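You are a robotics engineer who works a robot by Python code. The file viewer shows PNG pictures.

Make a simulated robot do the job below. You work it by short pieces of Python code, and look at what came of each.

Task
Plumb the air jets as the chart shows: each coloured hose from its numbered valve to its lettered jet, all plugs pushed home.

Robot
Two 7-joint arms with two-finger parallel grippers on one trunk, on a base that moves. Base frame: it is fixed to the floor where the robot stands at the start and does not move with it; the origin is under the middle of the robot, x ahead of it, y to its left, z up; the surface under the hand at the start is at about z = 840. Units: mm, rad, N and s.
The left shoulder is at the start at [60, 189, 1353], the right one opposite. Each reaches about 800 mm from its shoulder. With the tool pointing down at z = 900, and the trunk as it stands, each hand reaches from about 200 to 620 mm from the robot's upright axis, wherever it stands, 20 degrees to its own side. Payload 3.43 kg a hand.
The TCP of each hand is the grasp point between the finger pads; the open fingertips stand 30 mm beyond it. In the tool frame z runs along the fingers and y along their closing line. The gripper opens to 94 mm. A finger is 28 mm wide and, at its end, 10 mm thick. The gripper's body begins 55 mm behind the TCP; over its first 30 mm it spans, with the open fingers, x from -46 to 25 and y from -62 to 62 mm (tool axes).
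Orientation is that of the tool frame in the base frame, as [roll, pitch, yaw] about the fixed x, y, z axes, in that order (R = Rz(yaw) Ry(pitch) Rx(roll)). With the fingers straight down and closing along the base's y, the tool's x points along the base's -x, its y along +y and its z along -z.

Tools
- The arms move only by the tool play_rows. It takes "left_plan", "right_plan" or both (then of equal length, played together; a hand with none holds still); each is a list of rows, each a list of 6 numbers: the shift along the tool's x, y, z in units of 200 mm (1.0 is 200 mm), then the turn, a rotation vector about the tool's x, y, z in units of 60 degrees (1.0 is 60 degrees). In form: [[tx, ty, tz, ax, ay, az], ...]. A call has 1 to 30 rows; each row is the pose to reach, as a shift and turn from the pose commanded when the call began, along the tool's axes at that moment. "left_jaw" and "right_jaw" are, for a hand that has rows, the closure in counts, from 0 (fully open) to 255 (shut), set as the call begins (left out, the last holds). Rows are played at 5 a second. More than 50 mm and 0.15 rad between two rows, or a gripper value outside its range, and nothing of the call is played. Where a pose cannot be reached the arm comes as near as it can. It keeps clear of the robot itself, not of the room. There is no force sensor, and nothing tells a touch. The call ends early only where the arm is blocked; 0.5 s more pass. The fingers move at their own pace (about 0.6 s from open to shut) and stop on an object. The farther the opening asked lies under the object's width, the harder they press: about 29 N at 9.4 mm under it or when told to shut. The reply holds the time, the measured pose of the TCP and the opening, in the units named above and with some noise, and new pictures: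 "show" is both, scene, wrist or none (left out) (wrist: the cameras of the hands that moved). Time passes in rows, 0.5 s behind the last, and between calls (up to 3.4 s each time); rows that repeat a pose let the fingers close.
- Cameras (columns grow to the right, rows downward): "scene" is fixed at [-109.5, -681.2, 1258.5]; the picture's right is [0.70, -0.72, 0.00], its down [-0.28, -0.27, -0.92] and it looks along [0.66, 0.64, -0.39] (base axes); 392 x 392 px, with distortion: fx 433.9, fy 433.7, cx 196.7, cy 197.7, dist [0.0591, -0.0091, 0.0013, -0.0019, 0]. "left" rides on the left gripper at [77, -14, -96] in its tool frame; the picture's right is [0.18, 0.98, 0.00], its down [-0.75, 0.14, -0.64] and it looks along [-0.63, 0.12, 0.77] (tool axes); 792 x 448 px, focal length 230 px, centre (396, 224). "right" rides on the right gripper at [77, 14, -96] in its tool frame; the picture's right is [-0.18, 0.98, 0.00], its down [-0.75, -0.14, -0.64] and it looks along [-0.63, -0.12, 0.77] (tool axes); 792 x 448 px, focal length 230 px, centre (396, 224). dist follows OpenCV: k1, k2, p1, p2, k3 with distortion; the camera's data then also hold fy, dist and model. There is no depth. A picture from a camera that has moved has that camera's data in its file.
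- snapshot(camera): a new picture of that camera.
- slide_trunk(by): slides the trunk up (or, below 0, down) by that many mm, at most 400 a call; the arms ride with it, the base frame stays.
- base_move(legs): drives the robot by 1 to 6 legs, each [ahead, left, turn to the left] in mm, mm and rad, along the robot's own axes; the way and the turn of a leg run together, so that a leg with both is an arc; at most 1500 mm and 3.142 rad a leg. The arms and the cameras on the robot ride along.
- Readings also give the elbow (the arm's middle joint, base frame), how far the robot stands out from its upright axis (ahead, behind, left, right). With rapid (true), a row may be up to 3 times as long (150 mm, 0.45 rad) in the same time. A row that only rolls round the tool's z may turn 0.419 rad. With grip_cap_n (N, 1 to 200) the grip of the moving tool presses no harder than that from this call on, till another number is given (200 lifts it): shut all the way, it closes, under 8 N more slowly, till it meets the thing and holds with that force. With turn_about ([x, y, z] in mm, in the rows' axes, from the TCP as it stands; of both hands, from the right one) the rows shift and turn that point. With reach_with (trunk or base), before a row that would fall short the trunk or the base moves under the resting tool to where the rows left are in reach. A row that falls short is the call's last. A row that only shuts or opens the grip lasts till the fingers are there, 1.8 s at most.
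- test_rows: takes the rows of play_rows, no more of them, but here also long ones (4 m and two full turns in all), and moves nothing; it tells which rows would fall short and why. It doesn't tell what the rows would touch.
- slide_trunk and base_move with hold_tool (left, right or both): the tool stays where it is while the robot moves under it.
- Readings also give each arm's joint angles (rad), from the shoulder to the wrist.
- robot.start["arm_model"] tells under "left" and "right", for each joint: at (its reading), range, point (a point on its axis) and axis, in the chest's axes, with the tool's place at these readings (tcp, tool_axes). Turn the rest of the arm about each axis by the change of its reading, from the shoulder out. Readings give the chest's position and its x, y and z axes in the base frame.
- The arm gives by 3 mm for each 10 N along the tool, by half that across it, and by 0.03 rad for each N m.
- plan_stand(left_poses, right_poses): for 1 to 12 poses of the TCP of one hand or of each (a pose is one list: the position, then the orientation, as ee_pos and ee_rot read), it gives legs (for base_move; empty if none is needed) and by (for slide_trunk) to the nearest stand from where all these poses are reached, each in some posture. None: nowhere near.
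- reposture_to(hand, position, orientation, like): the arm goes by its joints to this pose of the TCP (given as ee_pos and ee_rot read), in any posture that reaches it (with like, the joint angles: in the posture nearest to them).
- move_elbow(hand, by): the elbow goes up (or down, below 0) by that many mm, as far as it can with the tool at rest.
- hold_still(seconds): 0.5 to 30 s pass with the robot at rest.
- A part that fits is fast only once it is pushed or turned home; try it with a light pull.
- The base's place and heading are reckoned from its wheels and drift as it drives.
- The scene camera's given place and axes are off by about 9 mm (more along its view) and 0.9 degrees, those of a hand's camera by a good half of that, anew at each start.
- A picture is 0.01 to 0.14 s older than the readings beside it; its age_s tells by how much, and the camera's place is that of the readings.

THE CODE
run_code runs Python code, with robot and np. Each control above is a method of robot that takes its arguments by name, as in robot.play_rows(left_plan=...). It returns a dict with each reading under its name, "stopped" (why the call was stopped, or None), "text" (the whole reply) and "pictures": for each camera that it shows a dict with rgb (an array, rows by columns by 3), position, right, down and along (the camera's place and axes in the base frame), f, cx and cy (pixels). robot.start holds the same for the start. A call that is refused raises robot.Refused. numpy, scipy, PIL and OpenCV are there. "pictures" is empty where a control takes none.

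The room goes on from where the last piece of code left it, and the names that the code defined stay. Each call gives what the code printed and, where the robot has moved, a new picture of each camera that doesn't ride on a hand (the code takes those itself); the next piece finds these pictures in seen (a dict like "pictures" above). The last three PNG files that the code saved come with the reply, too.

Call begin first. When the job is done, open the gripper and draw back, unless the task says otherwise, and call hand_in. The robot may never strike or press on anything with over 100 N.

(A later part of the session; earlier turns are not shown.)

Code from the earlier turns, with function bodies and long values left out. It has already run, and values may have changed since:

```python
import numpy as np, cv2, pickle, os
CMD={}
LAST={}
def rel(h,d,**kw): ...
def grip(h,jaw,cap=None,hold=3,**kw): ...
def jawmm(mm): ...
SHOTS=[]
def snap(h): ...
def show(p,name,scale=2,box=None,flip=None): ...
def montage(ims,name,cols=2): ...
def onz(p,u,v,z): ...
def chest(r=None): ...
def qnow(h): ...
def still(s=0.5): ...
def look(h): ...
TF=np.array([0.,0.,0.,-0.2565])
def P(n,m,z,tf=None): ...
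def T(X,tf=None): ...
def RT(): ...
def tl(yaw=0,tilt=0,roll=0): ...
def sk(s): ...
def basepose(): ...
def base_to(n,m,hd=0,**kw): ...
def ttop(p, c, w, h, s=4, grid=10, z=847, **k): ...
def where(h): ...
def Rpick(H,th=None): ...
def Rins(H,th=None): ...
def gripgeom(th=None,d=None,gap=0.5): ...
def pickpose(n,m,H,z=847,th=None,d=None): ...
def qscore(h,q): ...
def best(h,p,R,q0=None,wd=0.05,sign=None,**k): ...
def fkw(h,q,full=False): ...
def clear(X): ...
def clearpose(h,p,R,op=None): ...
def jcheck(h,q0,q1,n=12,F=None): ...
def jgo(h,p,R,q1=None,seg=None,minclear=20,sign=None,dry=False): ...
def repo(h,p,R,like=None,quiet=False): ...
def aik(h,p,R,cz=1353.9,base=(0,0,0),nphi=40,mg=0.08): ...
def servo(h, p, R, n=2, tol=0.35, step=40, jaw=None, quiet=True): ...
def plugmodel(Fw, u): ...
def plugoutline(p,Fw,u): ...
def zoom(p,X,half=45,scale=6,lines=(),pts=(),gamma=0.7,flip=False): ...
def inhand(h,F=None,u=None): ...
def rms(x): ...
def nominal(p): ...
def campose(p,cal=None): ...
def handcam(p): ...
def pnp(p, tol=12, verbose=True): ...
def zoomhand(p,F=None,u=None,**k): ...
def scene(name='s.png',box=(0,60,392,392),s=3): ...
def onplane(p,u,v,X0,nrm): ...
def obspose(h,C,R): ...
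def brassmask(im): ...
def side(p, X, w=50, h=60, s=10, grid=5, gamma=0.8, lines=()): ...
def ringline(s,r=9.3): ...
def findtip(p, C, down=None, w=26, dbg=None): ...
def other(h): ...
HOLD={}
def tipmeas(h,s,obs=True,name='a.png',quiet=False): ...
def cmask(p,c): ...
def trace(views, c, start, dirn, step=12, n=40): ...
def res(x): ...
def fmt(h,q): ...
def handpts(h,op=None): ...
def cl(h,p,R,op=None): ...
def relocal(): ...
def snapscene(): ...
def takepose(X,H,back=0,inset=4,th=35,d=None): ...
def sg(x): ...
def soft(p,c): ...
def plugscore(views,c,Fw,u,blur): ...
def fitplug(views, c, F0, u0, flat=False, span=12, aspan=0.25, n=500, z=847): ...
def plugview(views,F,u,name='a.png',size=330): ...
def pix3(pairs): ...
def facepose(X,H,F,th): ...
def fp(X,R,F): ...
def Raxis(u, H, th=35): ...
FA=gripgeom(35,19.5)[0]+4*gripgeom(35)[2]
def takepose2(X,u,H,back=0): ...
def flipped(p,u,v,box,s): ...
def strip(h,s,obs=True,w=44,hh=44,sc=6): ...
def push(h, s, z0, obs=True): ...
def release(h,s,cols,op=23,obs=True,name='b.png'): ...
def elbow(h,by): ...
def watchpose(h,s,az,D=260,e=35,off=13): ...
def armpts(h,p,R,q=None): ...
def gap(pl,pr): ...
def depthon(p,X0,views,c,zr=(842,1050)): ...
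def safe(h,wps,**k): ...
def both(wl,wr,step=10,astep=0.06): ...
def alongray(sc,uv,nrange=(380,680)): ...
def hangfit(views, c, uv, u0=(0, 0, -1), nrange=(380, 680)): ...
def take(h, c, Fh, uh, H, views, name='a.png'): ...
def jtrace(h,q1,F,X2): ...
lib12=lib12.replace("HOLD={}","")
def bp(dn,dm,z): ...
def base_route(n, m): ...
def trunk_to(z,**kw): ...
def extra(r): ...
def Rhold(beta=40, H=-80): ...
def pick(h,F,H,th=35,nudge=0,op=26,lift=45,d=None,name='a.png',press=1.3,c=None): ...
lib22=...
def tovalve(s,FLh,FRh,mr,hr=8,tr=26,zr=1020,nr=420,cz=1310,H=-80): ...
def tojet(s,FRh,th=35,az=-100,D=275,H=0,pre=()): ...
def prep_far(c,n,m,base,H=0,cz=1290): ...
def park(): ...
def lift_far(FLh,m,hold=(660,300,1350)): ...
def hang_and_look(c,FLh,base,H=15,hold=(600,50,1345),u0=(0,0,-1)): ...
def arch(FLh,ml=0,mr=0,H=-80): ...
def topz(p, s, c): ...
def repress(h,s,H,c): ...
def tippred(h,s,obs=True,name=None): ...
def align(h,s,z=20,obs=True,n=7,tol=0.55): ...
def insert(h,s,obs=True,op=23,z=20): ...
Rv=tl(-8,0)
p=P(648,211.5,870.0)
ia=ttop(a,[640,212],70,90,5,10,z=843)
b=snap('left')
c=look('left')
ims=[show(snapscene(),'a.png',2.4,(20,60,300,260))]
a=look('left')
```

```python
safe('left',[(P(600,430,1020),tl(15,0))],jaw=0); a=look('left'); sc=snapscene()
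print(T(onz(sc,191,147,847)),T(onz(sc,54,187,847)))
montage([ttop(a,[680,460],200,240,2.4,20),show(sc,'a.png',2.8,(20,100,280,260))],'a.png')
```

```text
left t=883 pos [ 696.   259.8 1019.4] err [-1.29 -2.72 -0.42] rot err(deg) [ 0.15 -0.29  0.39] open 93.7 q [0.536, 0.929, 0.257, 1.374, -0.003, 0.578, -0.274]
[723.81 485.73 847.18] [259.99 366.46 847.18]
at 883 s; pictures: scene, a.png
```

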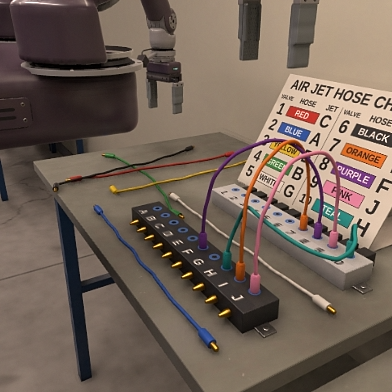

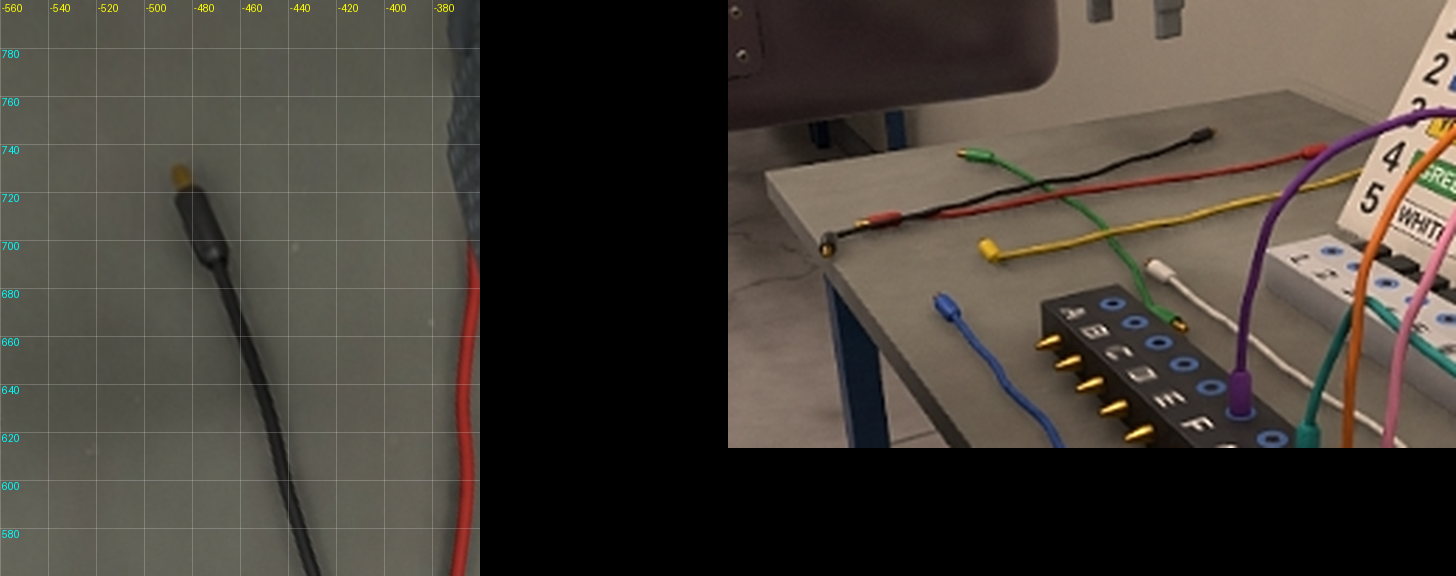

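```python
p,R_=pickpose(720,481,15); print(best('left',p,R_,sign=-1))
grip('left',jawmm(36),hold=0,quiet=True); jgo('left',p+[0,0,55],R_,sign=-1)
a=look('left'); Fp,up=fitplug([a],'black',(720,482,847),(0.9,0.42,0),flat=True,span=10)
montage([ttop(a,[710,478],80,80,5,10)]+plugview([a],Fp,up,None,400),'a.png')
```

```text
[ 0.64  1.37  0.94  0.36 -0.64 -0.54 -2.8 ]
jgo [ 0.54  0.93  0.25  1.37 -0.    0.59 -0.28] -> [ 0.64  1.07  1.22  0.31 -0.71 -0.49 -2.72] {'table': 48, 'jets': 333, 'valves': 295, 'tubs': 805, 'wall': 189, 'chart': 238}
left t=888 pos [789.8 281.4 924.1] err [-1.54  0.87  0.1 ] rot err(deg) [ 0.22 -0.06  0.26] open 36.4 q [0.632, 1.037, 1.23, 0.346, -0.679, -0.496, -2.749]
black face [715.68 482.31 847.  ] axis [0.92 0.39 0.  ] heading 22.7 score 1.99 [np.float32(1.99)]
at 889 s; pictures: scene, a.png
```

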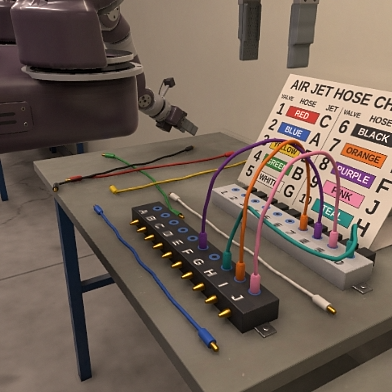

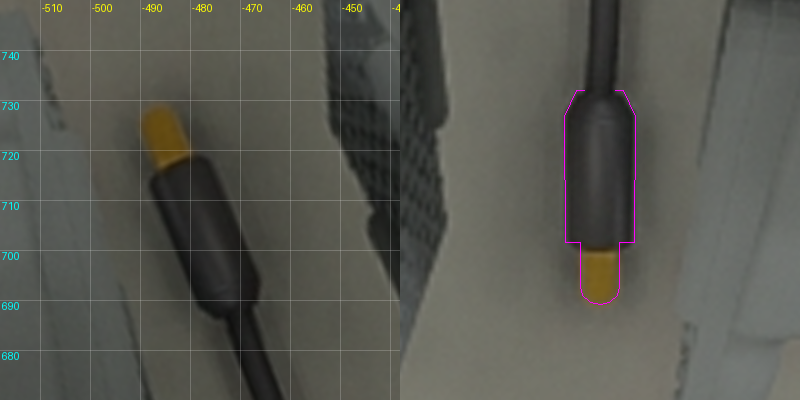

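```python
FL=pick('left',(716.6,480.5),17,35,op=30,d=19,c='black')
safe('left',[fp((690,460,980),Rpick(10,45),FL),fp((630,440,1090),Rpick(5,50),FL)],step=15,quiet=True)
trunk_to(1405); print(qnow('left'))
p,R_=fp((640,280,1350),Rhold(),FL); q1=best('left',p,R_,sign=-1,wd=0.05); jtrace('left',q1,FL,np.array([260,366,847]))
scene(box=(0,0,392,300),s=2)
```

```text
black face [716.59 482.85 847.  ] axis [0.99 0.17 0.  ] heading 9.8 score 1.43 [np.float32(1.43)]
pick [(29.6, [-0.6, 0.4, -0.4]), (12.3, [-0.6, 0.1, -0.4]), (12.3, [0.3, -0.4, 43.5])]
chest 1406.1 None []
[ 0.72  0.23  0.94  1.44 -1.42 -0.4  -2.25]
[ 630.  441. 1188.] d 509.0 z [ 0.64  0.05 -0.77] y [ 0.09 -1.    0.  ]
[ 645.  418. 1216.] d 535.0 z [ 0.7  -0.04 -0.71] y [ 0.21 -0.94  0.26]
[ 654.  393. 1243.] d 560.0 z [ 0.74 -0.14 -0.66] y [ 0.3  -0.81  0.51]
[ 659.  367. 1270.] d 582.0 z [ 0.76 -0.25 -0.61] y [ 0.37 -0.6   0.71]
[ 657.  339. 1297.] d 601.0 z [ 0.75 -0.36 -0.55] y [ 0.44 -0.34  0.83]
[ 651.  311. 1324.] d 619.0 z [ 0.73 -0.46 -0.5 ] y [ 0.53 -0.07  0.84]
[ 639.  284. 1350.] d 635.0 z [ 0.69 -0.56 -0.45] y [0.63 0.18 0.75]
at 903 s; pictures: scene, a.png, s.png
```

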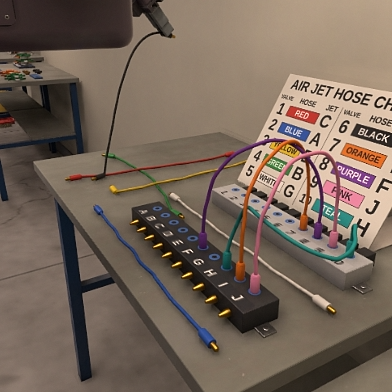

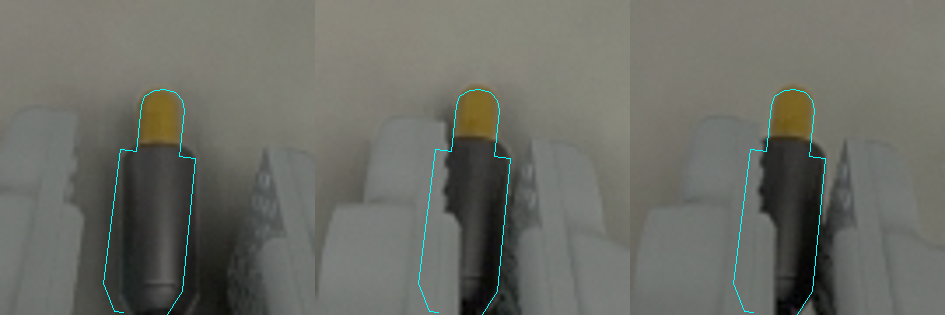

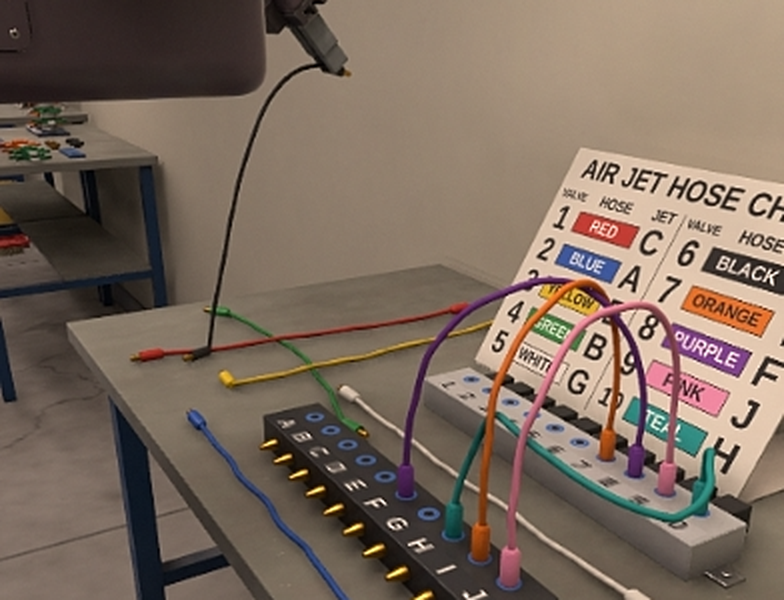

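```python
safe('left',[(CMD['left'][0]+RT()@[-20,-10,120],None)],step=12,quiet=True)
p,R_=fp((650,290,1360),Rhold(),FL); q1=best('left',p,R_,sign=-1,wd=0.05); jgo('left',p,R_,q1,seg=6); still(1)
assert LAST['r']['left_opening']>10
Fh,uh,V=hang_and_look('black',FL,(30,-20),H=15,hold=(605,90,1345))
```

```text
jgo [ 0.73  0.09  0.52  1.81 -1.88 -0.43 -1.76] -> [ 0.71  0.3   0.36  1.8  -1.76 -1.11 -0.25] {'table': 465, 'jets': 535, 'valves': 503, 'tubs': 849, 'wall': 260, 'chart': 331}
left t=912 pos [ 686.1  142.8 1380.8] err [ 0.04 -0.36  1.08] rot err(deg) [0.14 0.09 0.11] open 12.2 q [0.703, 0.339, 0.283, 1.857, -1.745, -1.101, -0.26]
base [ 29.41 -16.43   0.17] None
TF [3.9287, 2.294, 0.0141, -0.2632] shift [-1.81 -1.31  0.19] n [5, 5] rms 0.37
jgo [-0.7   0.46  0.19  1.97 -0.01  0.52  0.54] -> [-1.    1.01  0.69  1.63  0.59 -0.76  0.19] {'table': 123, 'jets': 85, 'valves': 195, 'tubs': 425, 'wall': 477, 'chart': 334}
right t=931 pos [357.2 -36.3 997.2] err [-0.   -0.49  1.14] rot err(deg) [-0.12  0.16 -0.15] open 69.8 q [-0.997, 1.0, 0.677, 1.653, 0.602, -0.754, 0.182]
black face [465.01  91.73 959.93] axis [-0.01  0.02 -1.  ] heading 120.4 score 2.67 [np.float32(1.64), np.float32(1.03)]
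at 933 s; pictures: scene, a.png
```

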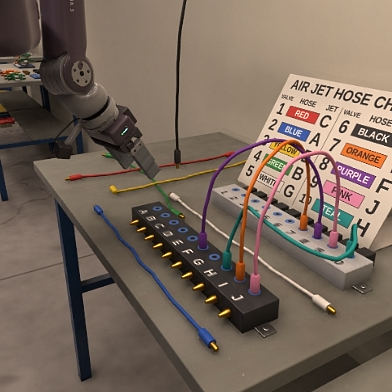

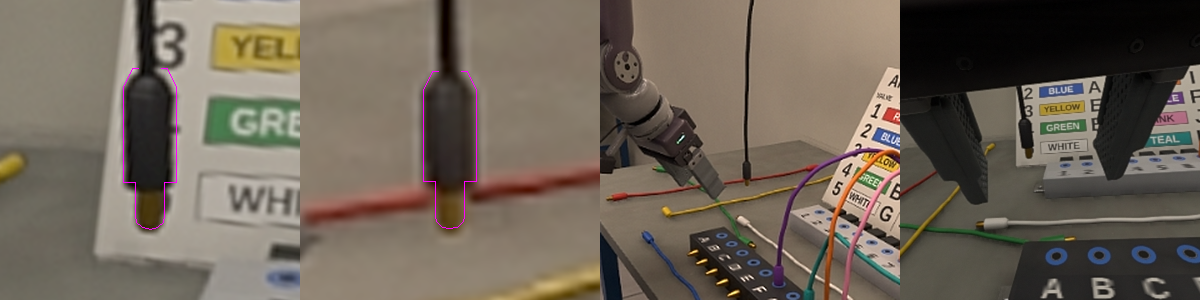

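```python
lib22=lib22.replace("    ims=plugview([b,sc],F2,u2,None,280)","    ims=plugview([b,sc],F2,u2,None,280)\n    if u2[2]<-0.99: u2=np.array([0,0,-1.])"); exec(lib22); open('lib22.py','w').write(lib22)
Fh,uh=take('right','black',Fh,uh,22,V,name='c.png')
arch(FL,40,40)
tovalve(6,FL,FA,-35,hr=6,nr=415,zr=1010); os.remove('b.png')
```

```text
black face [465.    92.   959.77] axis [-0.03 -0.01 -1.  ] heading -162.2 score 4.51 [np.float32(1.58), np.float32(1.9), np.float32(1.03)]
right t=939 pos [457.9 -31.9 995.2] err [-0.91  0.14 -0.63] rot err(deg) [-0.07 -0.07 -0.12] open 12.6 q [-0.775, 1.089, 0.539, 1.457, 0.435, -0.562, -0.04]
left t=945 pos [ 606.2  -94.  1134.4] err [ 0.91  1.7  -1.16] rot err(deg) [-0.08 -0.21 -0.14] open 12.2 q [0.002, 1.157, 0.002, 1.335, -2.203, -0.778, 0.998]
right t=945 pos [ 384.   -58.6 1055.2] err [ 0.99 -0.17 -0.86] rot err(deg) [-0.06  0.07  0.21] open 12.6 q [-0.951, 0.838, 0.595, 1.772, 0.892, -0.649, 0.082]
left t=947 pos [ 584.3 -151.8 1126.8] err [-0.49  0.78 -1.46] rot err(deg) [-0.09 -0.3  -0.08] open 12.2 q [-0.12, 1.162, 0.016, 1.332, -2.136, -0.709, 1.04]
right t=947 pos [ 392.1  -99.1 1140.1] err [ 1.58 -0.71  0.16] rot err(deg) [-0.05  0.19 -0.17] open 12.6 q [-0.764, 0.52, 0.557, 2.021, 0.719, -0.508, -0.058]
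chest 1313.5 None []
left t=953 pos [ 555.4 -247.4  941. ] err [ 0.49  0.69 -0.06] rot err(deg) [-0.27 -0.33  0.42] open 12.2 q [-0.314, 1.48, 0.014, 1.005, -2.056, -0.611, 1.148]
right t=953 pos [ 384.6 -137.  1047.3] err [ 1.23  0.53 -1.16] rot err(deg) [ 0.32 -0.12  0.05] open 12.6 q [-0.613, 0.464, 0.599, 2.037, 0.55, -0.419, -0.038]
face offset n,m,z [-0.55 -1.61 29.41] NOT FOUND, predicted rings [4, 6]
at 954 s; pictures: scene, c.png, a.png
```

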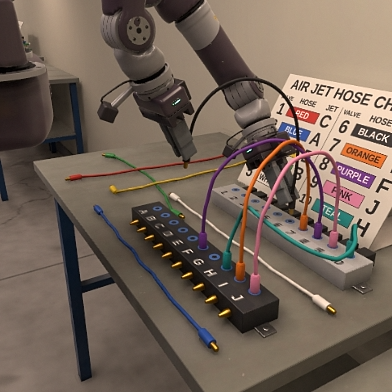

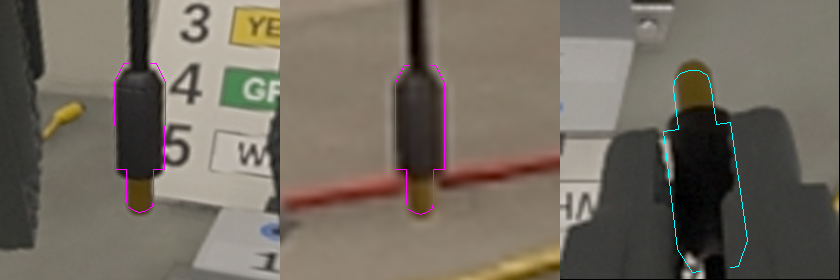

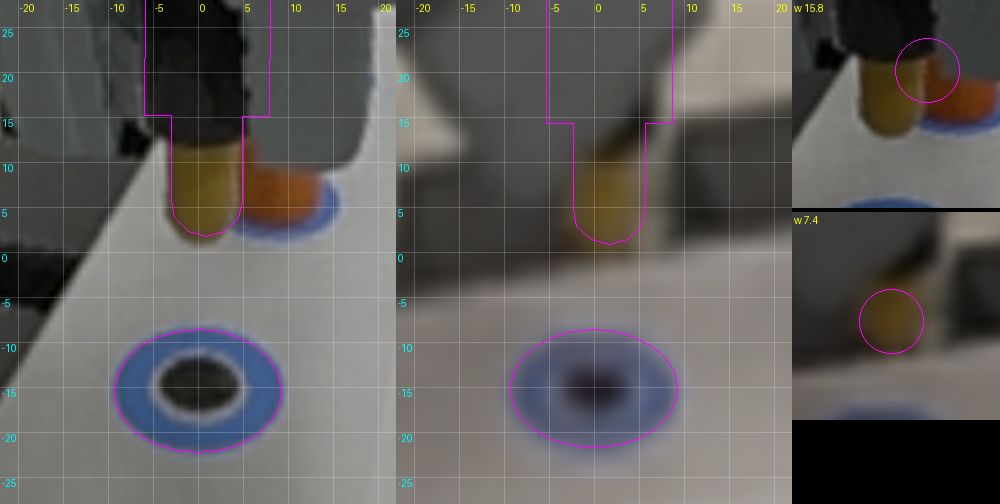

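```python
lib12=lib12.replace("np.minimum(r-b,(g_-b)*1.9)/(r+25)","np.minimum(r-b,(g_-b)*1.9)/(r+25)*sg(((g_+2)/(r+2)-0.66)/0.025)"); exec(lib12.split("def align")[0]); open('lib12.py','w').write(lib12.split("def align")[0])
rel('left',RT()@[0.4,1.3,-4],step=5,quiet=True,hold=1)
off,msg=tipmeas('left',6)
```

```text
face offset n,m,z [ 0.79 -0.32 25.3 ] 2 views, miss 0.4, in hand [ 1.11  0.6  -1.08] rings [4, 6]
at 955 s; pictures: scene, a.png
```

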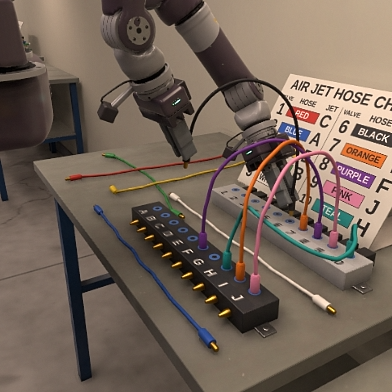

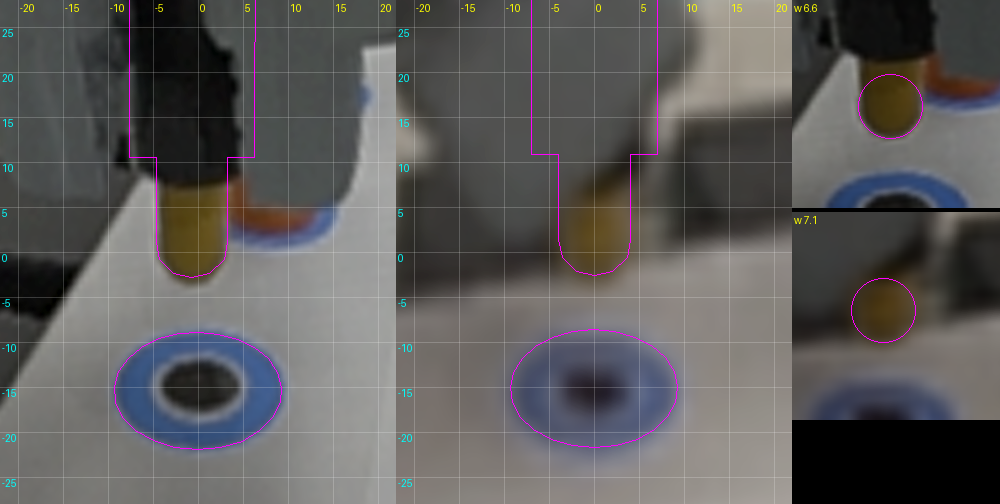

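```python
def tojet(s,FRh,th=35,az=-100,D=275,H=0,pre=(),e=35):
    safe('left',[(CMD['left'][0]+RT()@[0,90,70],None)],step=20,quiet=True); grip('left',255,hold=0,quiet=True)
    pw=watchpose('left',s,az,D=D,e=e); safe('left',[(pw[0]+RT()@[40,40,20],pw[1])],quiet=True)
    safe('right',list(pre)+[fp(sk(s)+[0,0,70],Rins(H,th),FRh),fp(sk(s)+[0,0,27],Rins(H,th),FRh)],step=10)
    safe('left',[pw])
    HOLD.clear(); HOLD['th']=th; HOLD['C']=FRh+9.5*gripgeom(th)[1]
    return tipmeas('right',s)
ok=insert('left',6)
if ok: tojet('D',FA)
```

```text
align [([0.7, -0.3, 25.3], 4), ([-0.0, 0.1, 19.7], 4)]
push 6 ok aim:face ['12.0:12.6', '9.0:10.2', '6.0:7.4', '2.0:4.9', '-2.0:3.6', '-4.5:0.5', '-6.5:-0.3', '-8.0:-0.4', '-8.0:-0.5', '3.1:1.8', '-5.4:0.3', '-0.1:1.1']
right t=976 pos [ 362.9 -140.2  941.7] err [1.48 1.42 1.14] rot err(deg) [0.31 0.15 0.1 ] open 12.6 q [-0.73, 0.801, 0.829, 1.77, 0.55, -0.819, 0.243]
left t=977 pos [ 434.6  -58.7 1025.9] err [-1.12 -0.45 -0.98] rot err(deg) [-0.14 -0.29  0.17] open 0.1 q [0.037, 0.855, 0.367, 1.731, -1.965, -0.789, 0.248]
face offset n,m,z [ 0.43  0.76 25.74] 2 views, miss 0.6, in hand [4.29 0.61 0.11] rings [6, 7]
at 978 s; pictures: scene, b.png, a.png
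```

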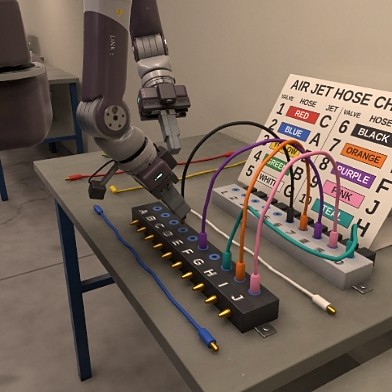

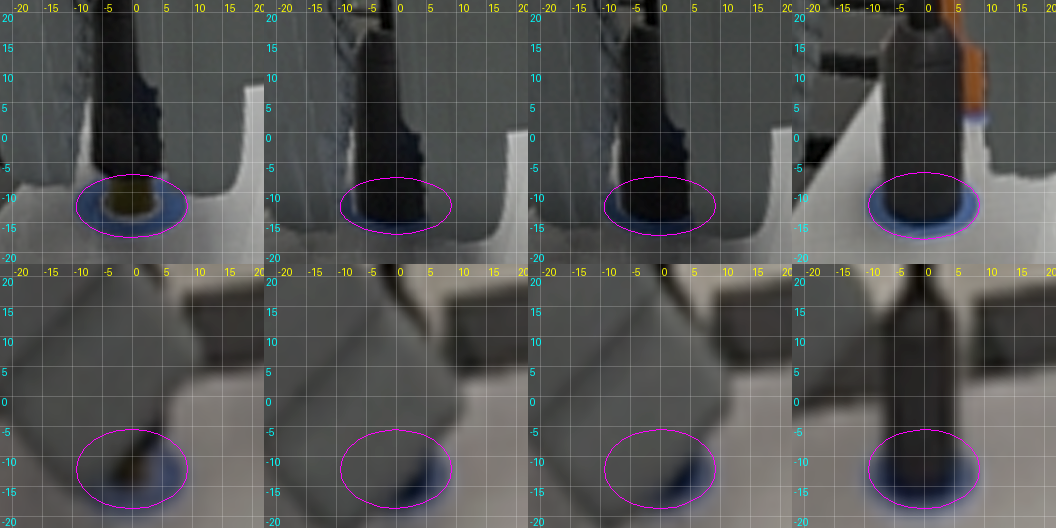

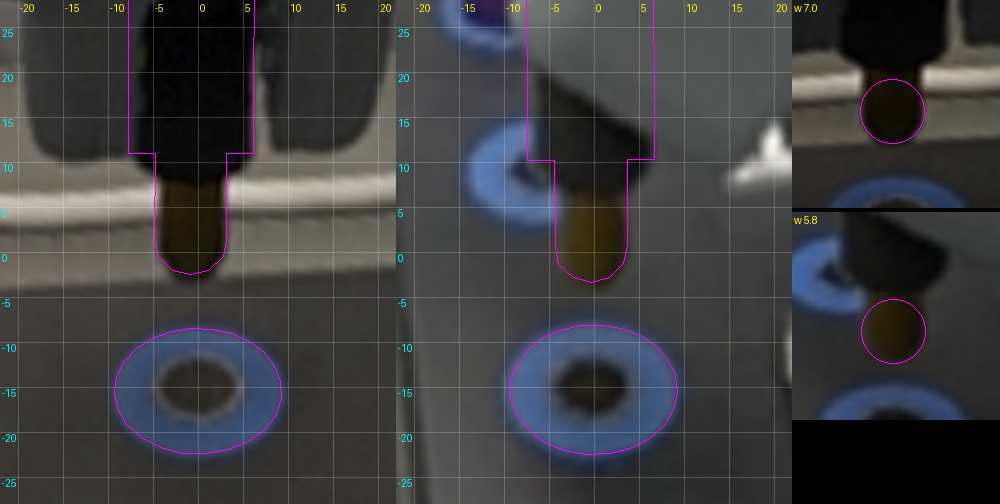

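```python
ok=insert('right','D')
if ok:
    safe('left',[(CMD['left'][0]+RT()@[20,120,20],None)],quiet=True)
    X=where('right'); trunk_to(chest()[0][2]+50); safe('right',[(P(X[0],X[1],X[2]+100),tl(0,25)),(P(X[0]+5,X[1]-30,1160),tl(0,18))],step=20,quiet=True)
    jgo('right',bp(320,-200,1260),tl(0,0),sign=1)
    jgo('left',P(490,210,1090),tl(-80,-10),sign=1); grip('left',0,hold=3,quiet=True)
    a=look('left'); ttop(a,[500,230],420,300,2.4,20).save('a.png')
```

```text
align [([0.5, 0.8, 25.7], 6), ([1.1, 1.0, 19.4], 6), ([0.1, 0.5, 19.6], 6)]
push D ok aim:face ['12.0:12.3', '9.0:9.8', '6.0:6.6', '2.0:3.8', '-2.0:0.1', '-4.5:-1.8', '-6.5:-2.1', '-6.5:-2.1', '1.4:-0.4', '-7.1:-2.1', '-1.8:-0.8']
chest 1363.1 None []
jgo [-0.54  0.33  0.31  2.37  0.85 -0.21 -0.31] -> [ 0.05  0.03  0.22  2.28  0.    0.61 -0.05] {'table': 288, 'jets': 250, 'valves': 308, 'tubs': 390, 'wall': 482, 'chart': 405}
right t=1000 pos [ 286.3 -295.7 1259.7] err [-0.64  0.27 -0.31] rot err(deg) [ 0.35 -0.15  0.21] open 22.7 q [0.051, 0.117, 0.044, 2.388, 0.009, 0.593, -0.054]
jgo [ 0.33  0.93  0.19  1.68 -2.32 -0.94  0.36] -> [-0.    0.61  0.6   1.46 -0.34  0.53 -1.09] {'table': 214, 'jets': 200, 'valves': 194, 'tubs': 593, 'wall': 300, 'chart': 179}
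left t=1004 pos [ 531.5   77.1 1088.9] err [-0.19 -0.48 -1.11] rot err(deg) [-0.2  -0.02 -0.01] open 0.1 q [0.0, 0.628, 0.529, 1.515, -0.342, 0.524, -1.103]
at 1007 s; pictures: scene, b.png, a.png
```

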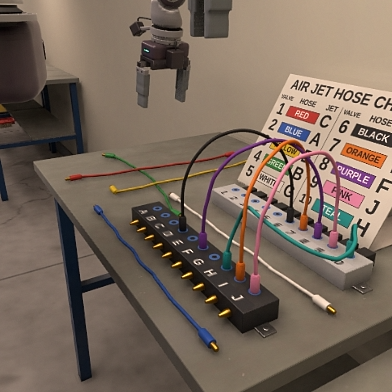

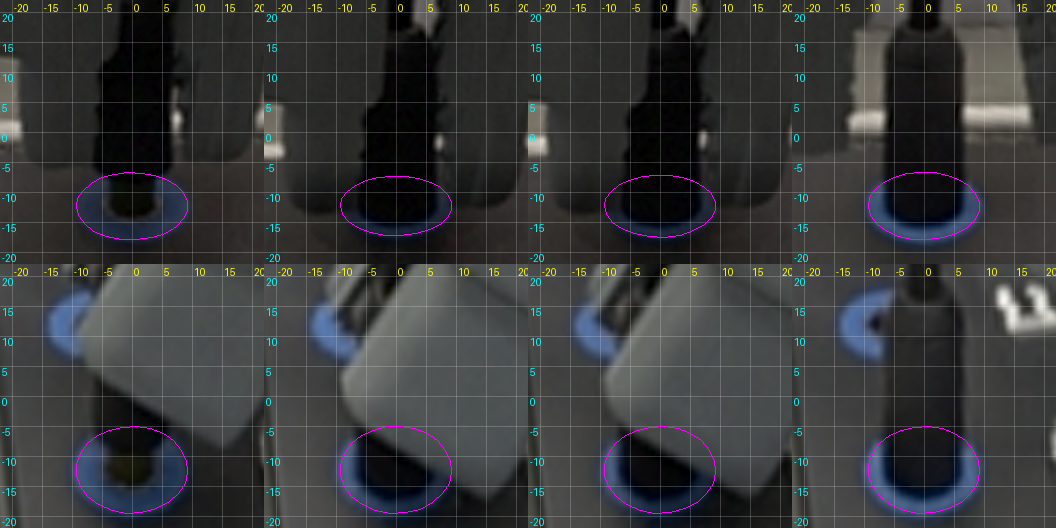

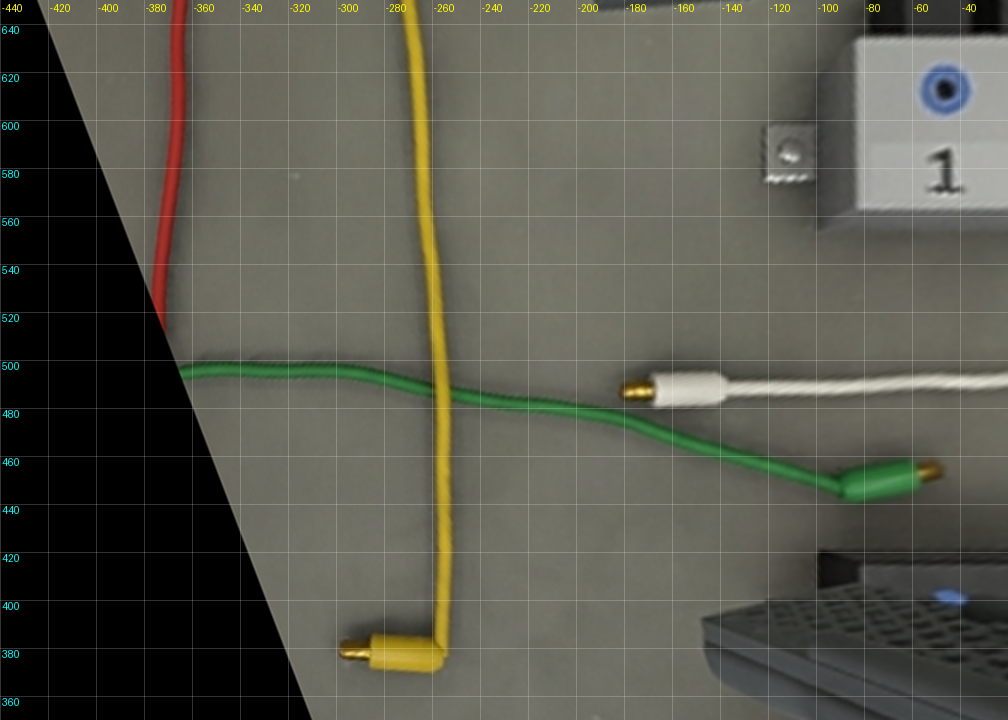

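```python
Rv=tl(-90,0)
safe('left',[(P(488,145,930),Rv)],jaw=jawmm(26),step=20,quiet=True); a=look('left')
Fp,up=fitplug([a],'white',(488,167,847),(0,1,0),flat=True,span=6)
n0=Fp[0]; m0=Fp[1]-18
safe('left',[(P(n0,m0,879),Rv)],step=10,quiet=True); safe('left',[(P(n0+14,m0,879),Rv),(P(n0+14,m0,871.5),Rv)],step=4,quiet=True)
grip('left',255,cap=15,hold=5)
assert 10<LAST['r']['left_opening']<15
safe('left',[(P(n0+16,m0+5,900),Rv),(P(548,325,900),tl(-97,0)),(P(548,322,872),tl(-97,0))],step=10)
grip('left',jawmm(30),cap=200,hold=4,quiet=True); rel('left',[0,0,70],step=15,quiet=True); still(2); a=look('left')
montage([ttop(a,[545,320],140,120,4,20),show(snapscene(),'a.png',2,(20,100,392,340))],'a.png')
```

```text
white face [487.09 169.69 847.  ] axis [-0.02  1.    0.  ] heading 91.0 score 2.09 [np.float32(2.09)]
left t=1014 pos [527.8  18.6 872.8] err [0.58 0.21 1.29] rot err(deg) [0.09 0.13 0.14] open 12.9 q [-0.061, 1.335, 0.464, 1.049, -0.009, 0.293, -1.506]
left t=1020 pos [616.2 171.1 872.1] err [-0.63  0.47  0.09] rot err(deg) [ 0.14  0.04 -0.02] open 12.9 q [0.305, 1.581, 0.241, 0.738, -0.003, 0.581, -2.004]
at 1025 s; pictures: scene, a.png
```

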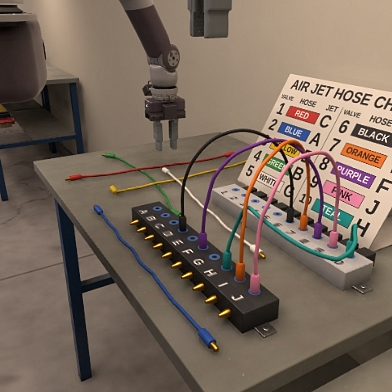

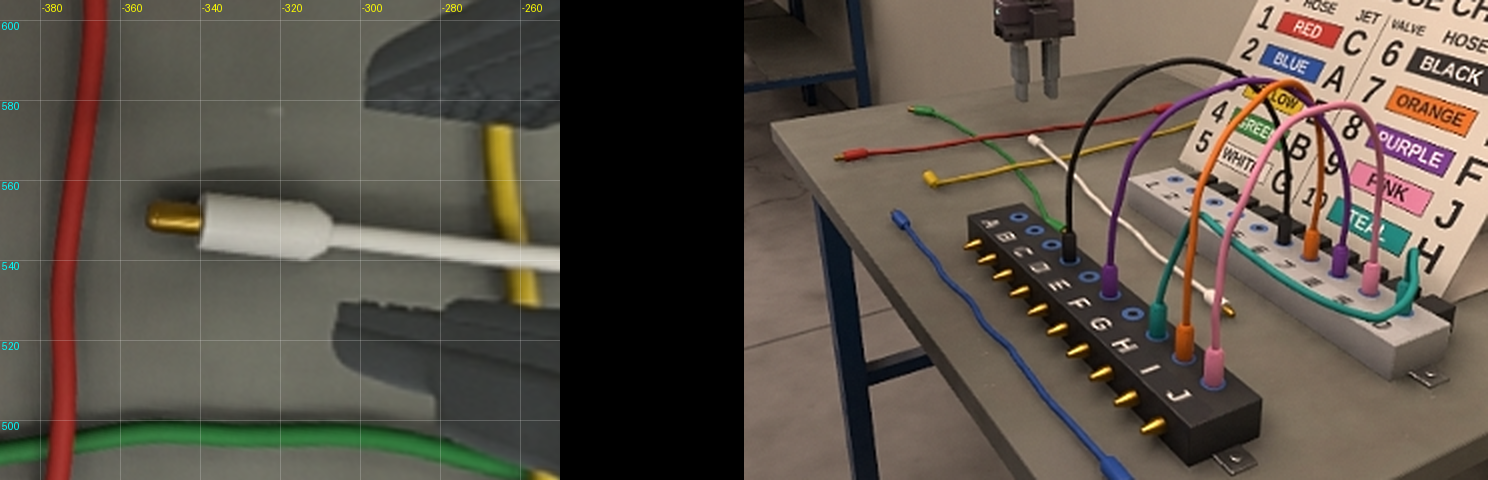

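```python
jgo('left',P(480,440,1150),tl(-30,-5),sign=1)
base_to(60,60); relocal()
p,R_=pickpose(549.5,339,85)
for cz in (1250,1290,1330): print(cz,best('right',p,R_,sign=1,cz=cz),best('right',p+[0,0,55],R_,sign=1,cz=cz))
trunk_to(1290); print(where('right'),where('left'))
grip('right',jawmm(32),hold=0,quiet=True)
safe('right',[(P(430,20,1230),tl(-30,-5))],quiet=True); safe('right',[(P(500,180,1130),tl(-70,-15))],quiet=True)
jgo('right',p+[0,0,55],R_,sign=1)
a=look('right'); Fp,up=fitplug([a],'white',(549.5,339,847),(0.09,1,0),flat=True,span=8)
montage([ttop(a,[548,325],80,80,5,10),show(snapscene(),'a.png',1.7,(20,60,392,300))],'a.png')
```

```text
jgo [ 0.3   1.3   0.33  0.95 -0.    0.56 -2.  ] -> [ 0.56  0.92 -0.04  1.52 -0.11  0.79 -1.01] {'table': 73, 'jets': 229, 'valves': 208, 'tubs': 682, 'wall': 301, 'chart': 176}
left t=1026 pos [ 582.7  303.5 1153. ] err [0.82 1.24 2.99] rot err(deg) [-0.07 -0.36  0.11] open 30.0 q [0.56, 0.838, 0.168, 1.386, -0.106, 0.785, -1.014]
base [56.74 55.27  0.36] None
TF [4.043, 2.0876, -0.0028, -0.2598] shift [ 0.85  1.34 -0.02] n [0, 5] rms 0.04
1250 [-0.57  1.51  0.38  0.57  1.63  0.7   0.87] [-0.57  1.25  0.54  0.67  1.63  0.7   0.87]
1290 [-0.57  1.82  0.01  0.63  1.63  0.7   0.87] [-0.57  1.43  0.44  0.59  1.63  0.7   0.87]
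1330 None [-0.57  1.68  0.21  0.58  1.63  0.7   0.87]
chest 1291.5 None []
[ 377.92 -140.12 1181.  ] [ 509.77  514.29 1071.5 ]
jgo [-0.57  0.82 -0.03  1.52  0.35  0.8   1.55] -> [-0.57  1.44  0.44  0.59  1.63  0.7   0.87] {'table': 55, 'jets': 127, 'valves': 87, 'tubs': 520, 'wall': 306, 'chart': 127}
right t=1038 pos [609.8 155.6 924.5] err [-0.44  0.03  0.33] rot err(deg) [-0.08  0.44  0.33] open 32.6 q [-0.569, 1.393, 0.445, 0.663, 1.655, 0.709, 0.82]
white face [549.96 339.06 847.  ] axis [0.13 0.99 0.  ] heading 82.6 score 1.88 [np.float32(1.88)]
at 1039 s; pictures: scene, a.png
```

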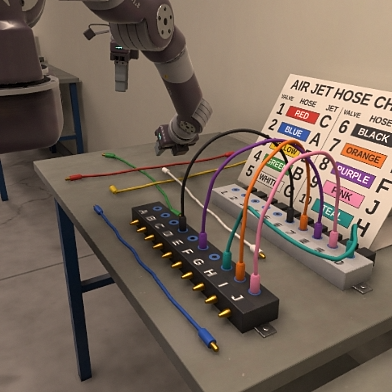

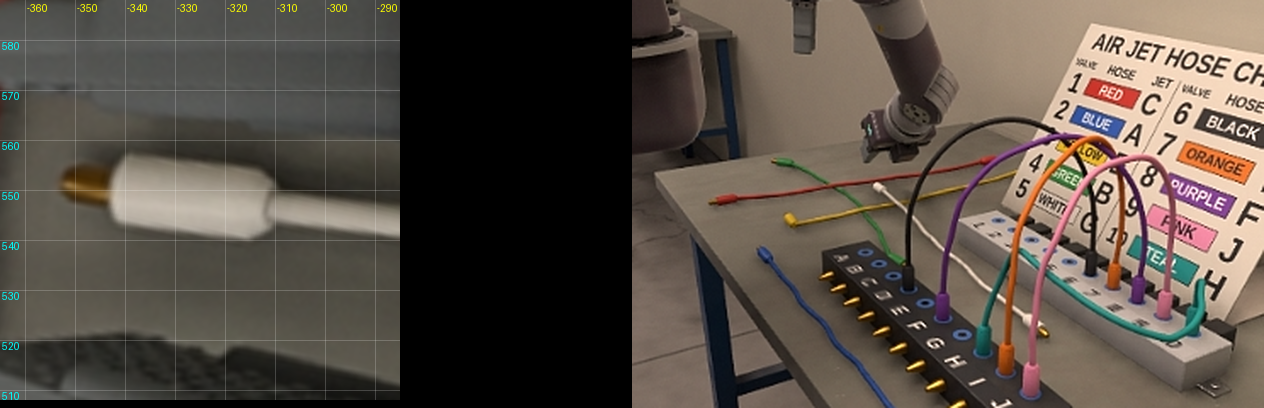

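```python
al=[s for s in SHOTS if s['cam']=='left' and abs(s['open']-30)<1.5 and T(s['tcp'][0])[2]<960][-1]
TFnow=TF.copy(); TF=np.array([3.9287,2.294,0.0141,-0.2632]); o,Rc,f=campose(al); oT,RcT=T(o),RT().T@Rc; TF=TFnow; al=dict(al); al['fix']=(P(*oT),RT()@RcT,f)
rel('right',RT()@[0,45,0],quiet=True); a2=look('right')
Fp,up=fitplug([al,a,a2],'white',(550,340,849),(0.1,1,-0.15),span=3); plugview([al,a,a2],Fp,up,size=300)
R_=Raxis(up,-95); print(RT().T@R_[:,2])
for inset in (0,2,4):
    F=gripgeom(35,19)[0]+inset*gripgeom(35)[2]; print(inset,clearpose('right',P(*Fp)-R_@F,R_,28)['table'])
```

```text
white face [550.01 340.28 843.7 ] axis [0.12 0.98 0.17] heading 82.8 score 5.29 [np.float32(1.95), np.float32(1.86), np.float32(1.48)]
[0.22 0.69 0.69]
0 -29.568657713556036
2 -28.508585878996314
4 -27.37278478960593
at 1040 s; pictures: scene, a.png
```

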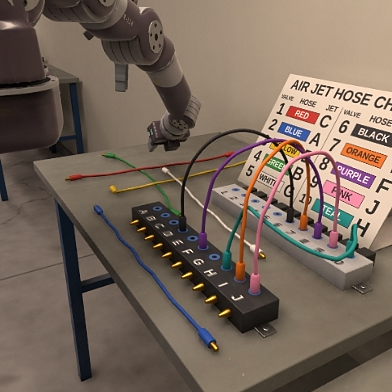

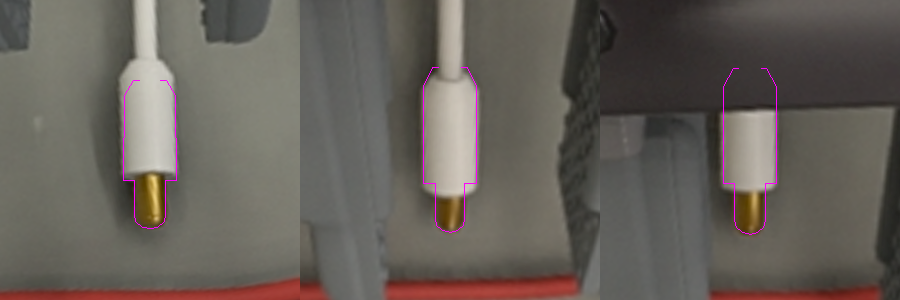

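```python
FR=pick('right',(550,340),83,38,op=28,d=20,c='white')
safe('right',[(P(500,250,1060),tl(-95,-25))],step=15)
trunk_to(1405); print(where('right'),where('left'),qnow('right'))
scene(box=(20,0,392,340),s=1.8)
```

```text
white face [551.37 339.4  847.  ] axis [0.11 0.99 0.  ] heading 83.5 score 1.42 [np.float32(1.42)]
pick [(27.5, [-1.7, -0.8, -1.3]), (12.1, [-0.3, -0.9, -0.2]), (12.1, [0.6, -1.6, 43.7])]
right t=1051 pos [ 550.9  114.9 1059.5] err [-0.58 -0.38 -0.5 ] rot err(deg) [ 0.21 -0.04 -0.14] open 12.1 q [-0.66, 0.85, 0.229, 1.389, 0.747, 0.473, 1.686]
chest 1407.0 None []
[ 500.68  249.48 1177.3 ] [ 510.16  515.54 1187.3 ] [-0.66  0.85  0.23  1.38  0.75  0.47  1.68]
at 1054 s; pictures: scene, a.png, s.png
```

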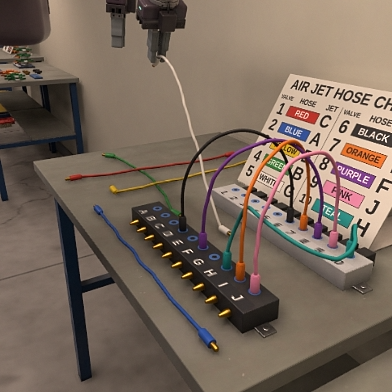

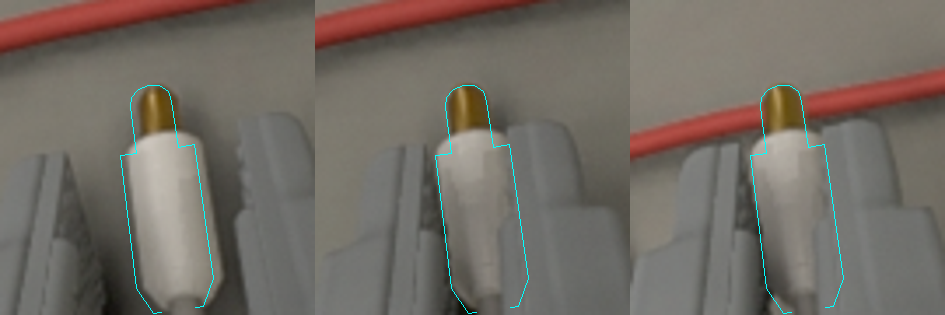

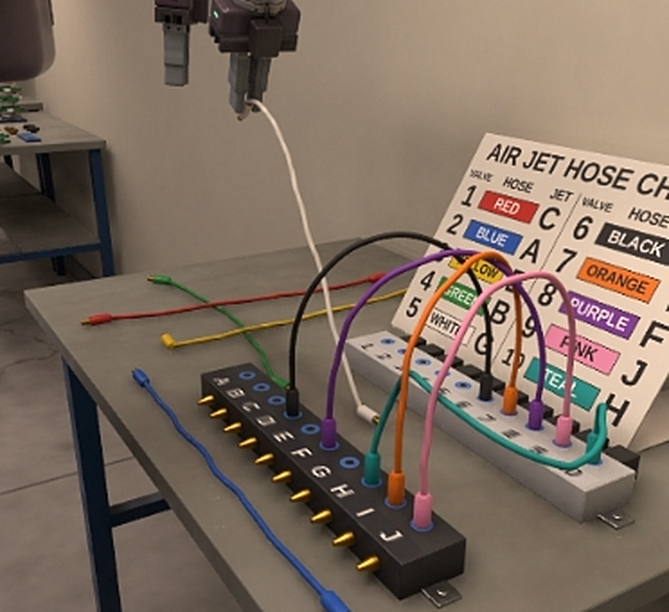

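```python
import inspect, glob, os
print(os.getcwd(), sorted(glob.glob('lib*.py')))
tot=0
for f in sorted(glob.glob('lib*.py')):
    s=open(f).read(); tot+=len(s); print(f,len(s))
print(tot)
where()
```

```text
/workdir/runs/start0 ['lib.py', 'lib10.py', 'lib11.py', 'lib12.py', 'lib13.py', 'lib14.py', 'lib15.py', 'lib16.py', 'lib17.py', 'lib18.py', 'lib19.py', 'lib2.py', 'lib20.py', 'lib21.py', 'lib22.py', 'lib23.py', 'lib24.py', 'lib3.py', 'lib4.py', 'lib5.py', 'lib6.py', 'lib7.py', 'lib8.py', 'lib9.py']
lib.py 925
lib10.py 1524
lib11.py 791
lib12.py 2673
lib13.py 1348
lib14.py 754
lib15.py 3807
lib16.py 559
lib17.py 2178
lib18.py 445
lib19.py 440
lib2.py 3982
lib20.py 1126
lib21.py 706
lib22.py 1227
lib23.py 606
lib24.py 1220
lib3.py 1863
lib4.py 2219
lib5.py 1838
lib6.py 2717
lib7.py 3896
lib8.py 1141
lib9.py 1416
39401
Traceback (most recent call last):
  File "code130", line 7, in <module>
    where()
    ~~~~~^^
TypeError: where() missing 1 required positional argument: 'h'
at 1054 s; pictures: none, as the robot has not moved
```

```python
a=look('right'); b=snap('left'); show(a,'a.png',1.5); show(b,'b.png',1.5); scene()
print(basepose(),where('left'),where('right'),qnow('left'),qnow('right'))
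```

```text
[56.84 55.37  0.16] [ 509.81  514.51 1187.4 ] [ 500.92  249.33 1177.8 ] [ 0.56  0.87  0.1   1.43 -0.11  0.78 -1.01] [-0.66  0.85  0.23  1.39  0.75  0.47  1.68]
at 1054 s; pictures: scene, a.png, b.png, s.png
```

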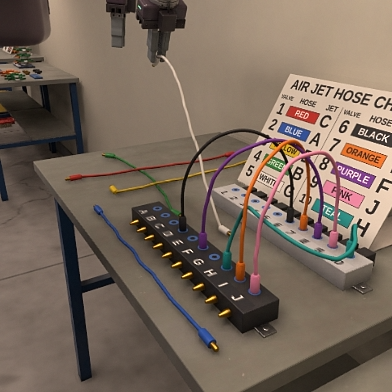

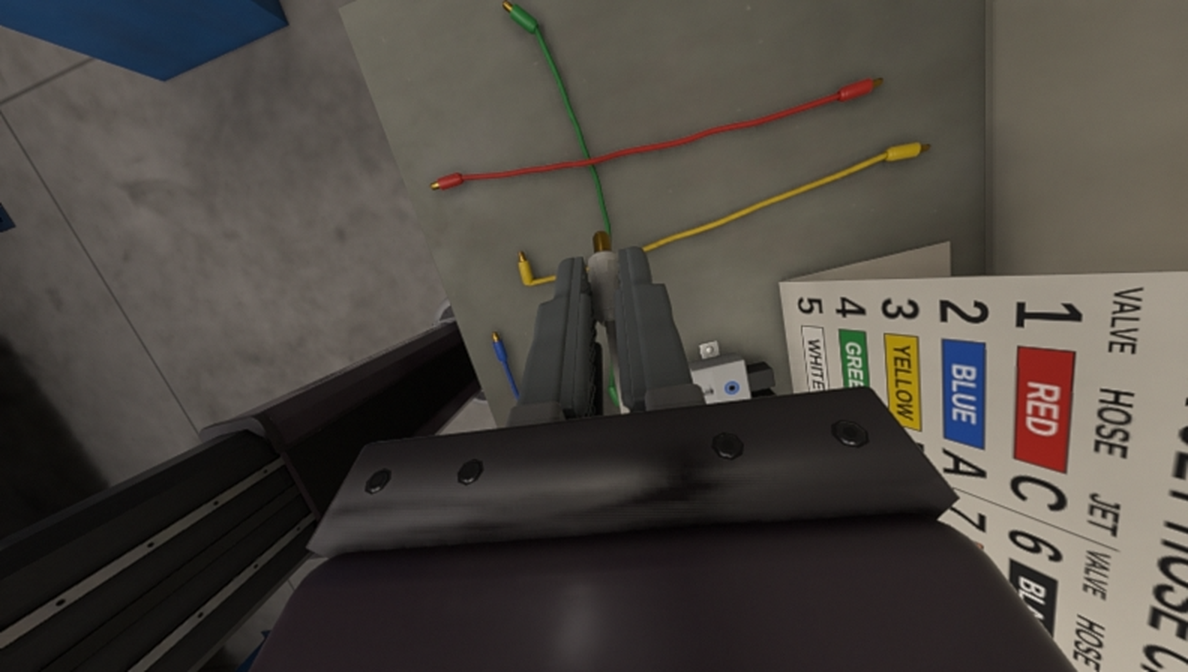

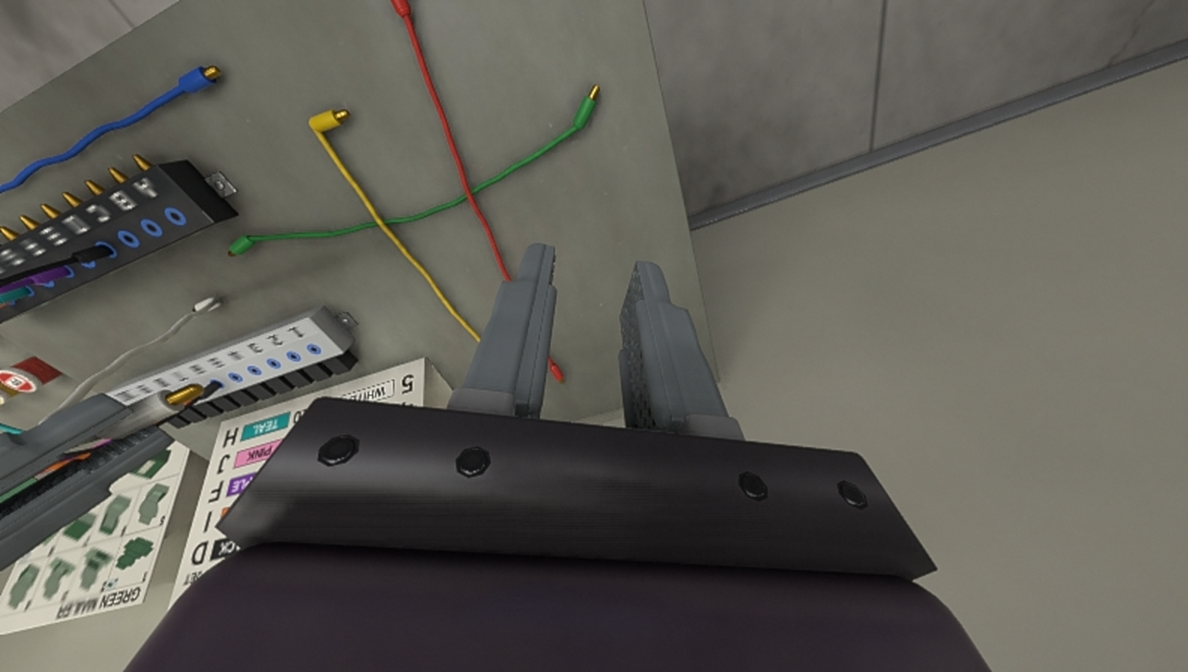

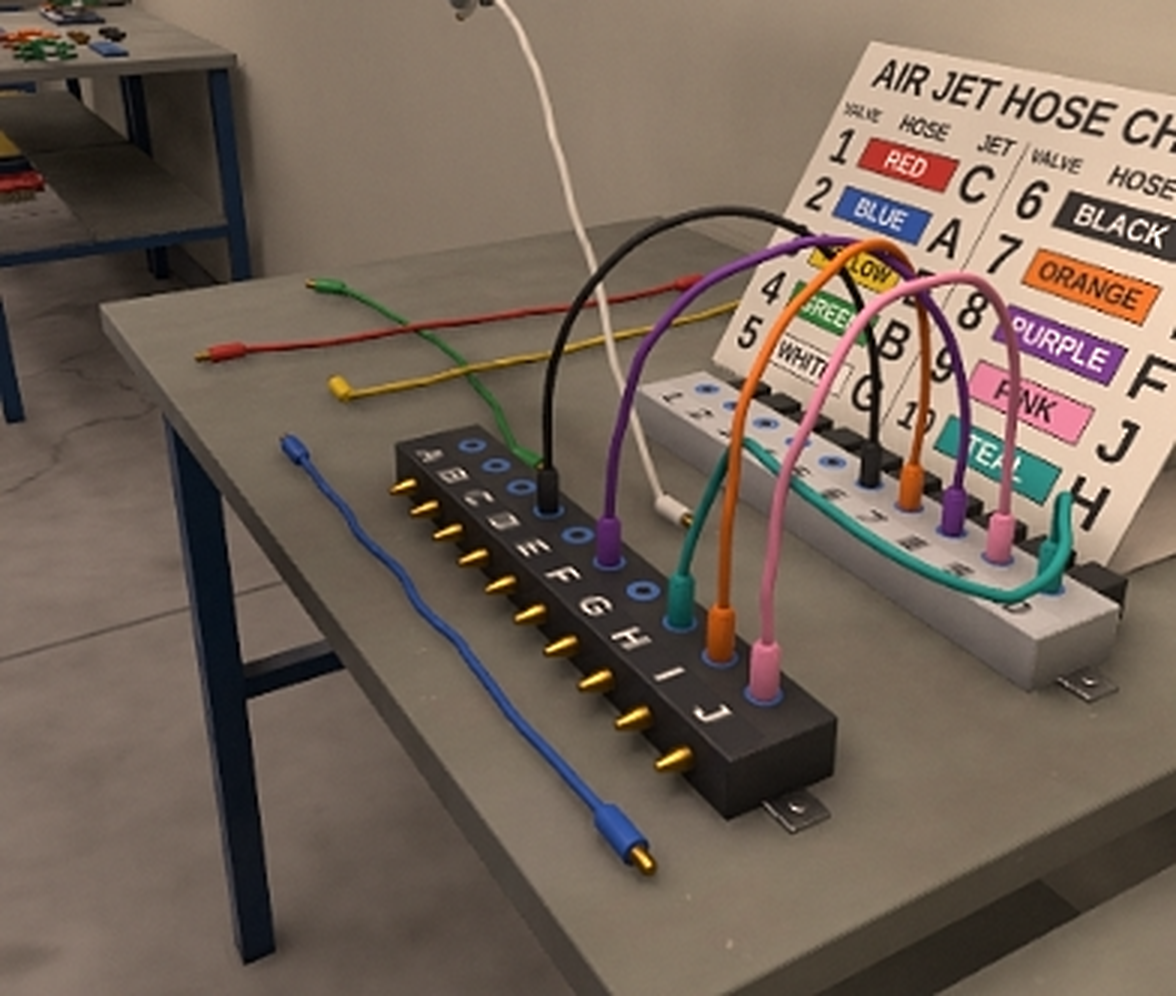

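```python
import linecache
CELLS={}
for i in range(1,140):
    s=''.join(linecache.getlines('code%d'%i))
    if s: CELLS[i]=s
print(len(CELLS))
print([i for i,s in CELLS.items() if 'pink' in s])
print([i for i,s in CELLS.items() if "'I'" in s])
print([i for i,s in CELLS.items() if 'white' in s])
```

```text
138
[2, 32, 48, 50, 70, 75, 76, 77, 138]
[50, 109, 110, 111, 112, 113, 138]
[32, 48, 50, 126, 127, 128, 129, 138]
at 1054 s; pictures: none, as the robot has not moved
```

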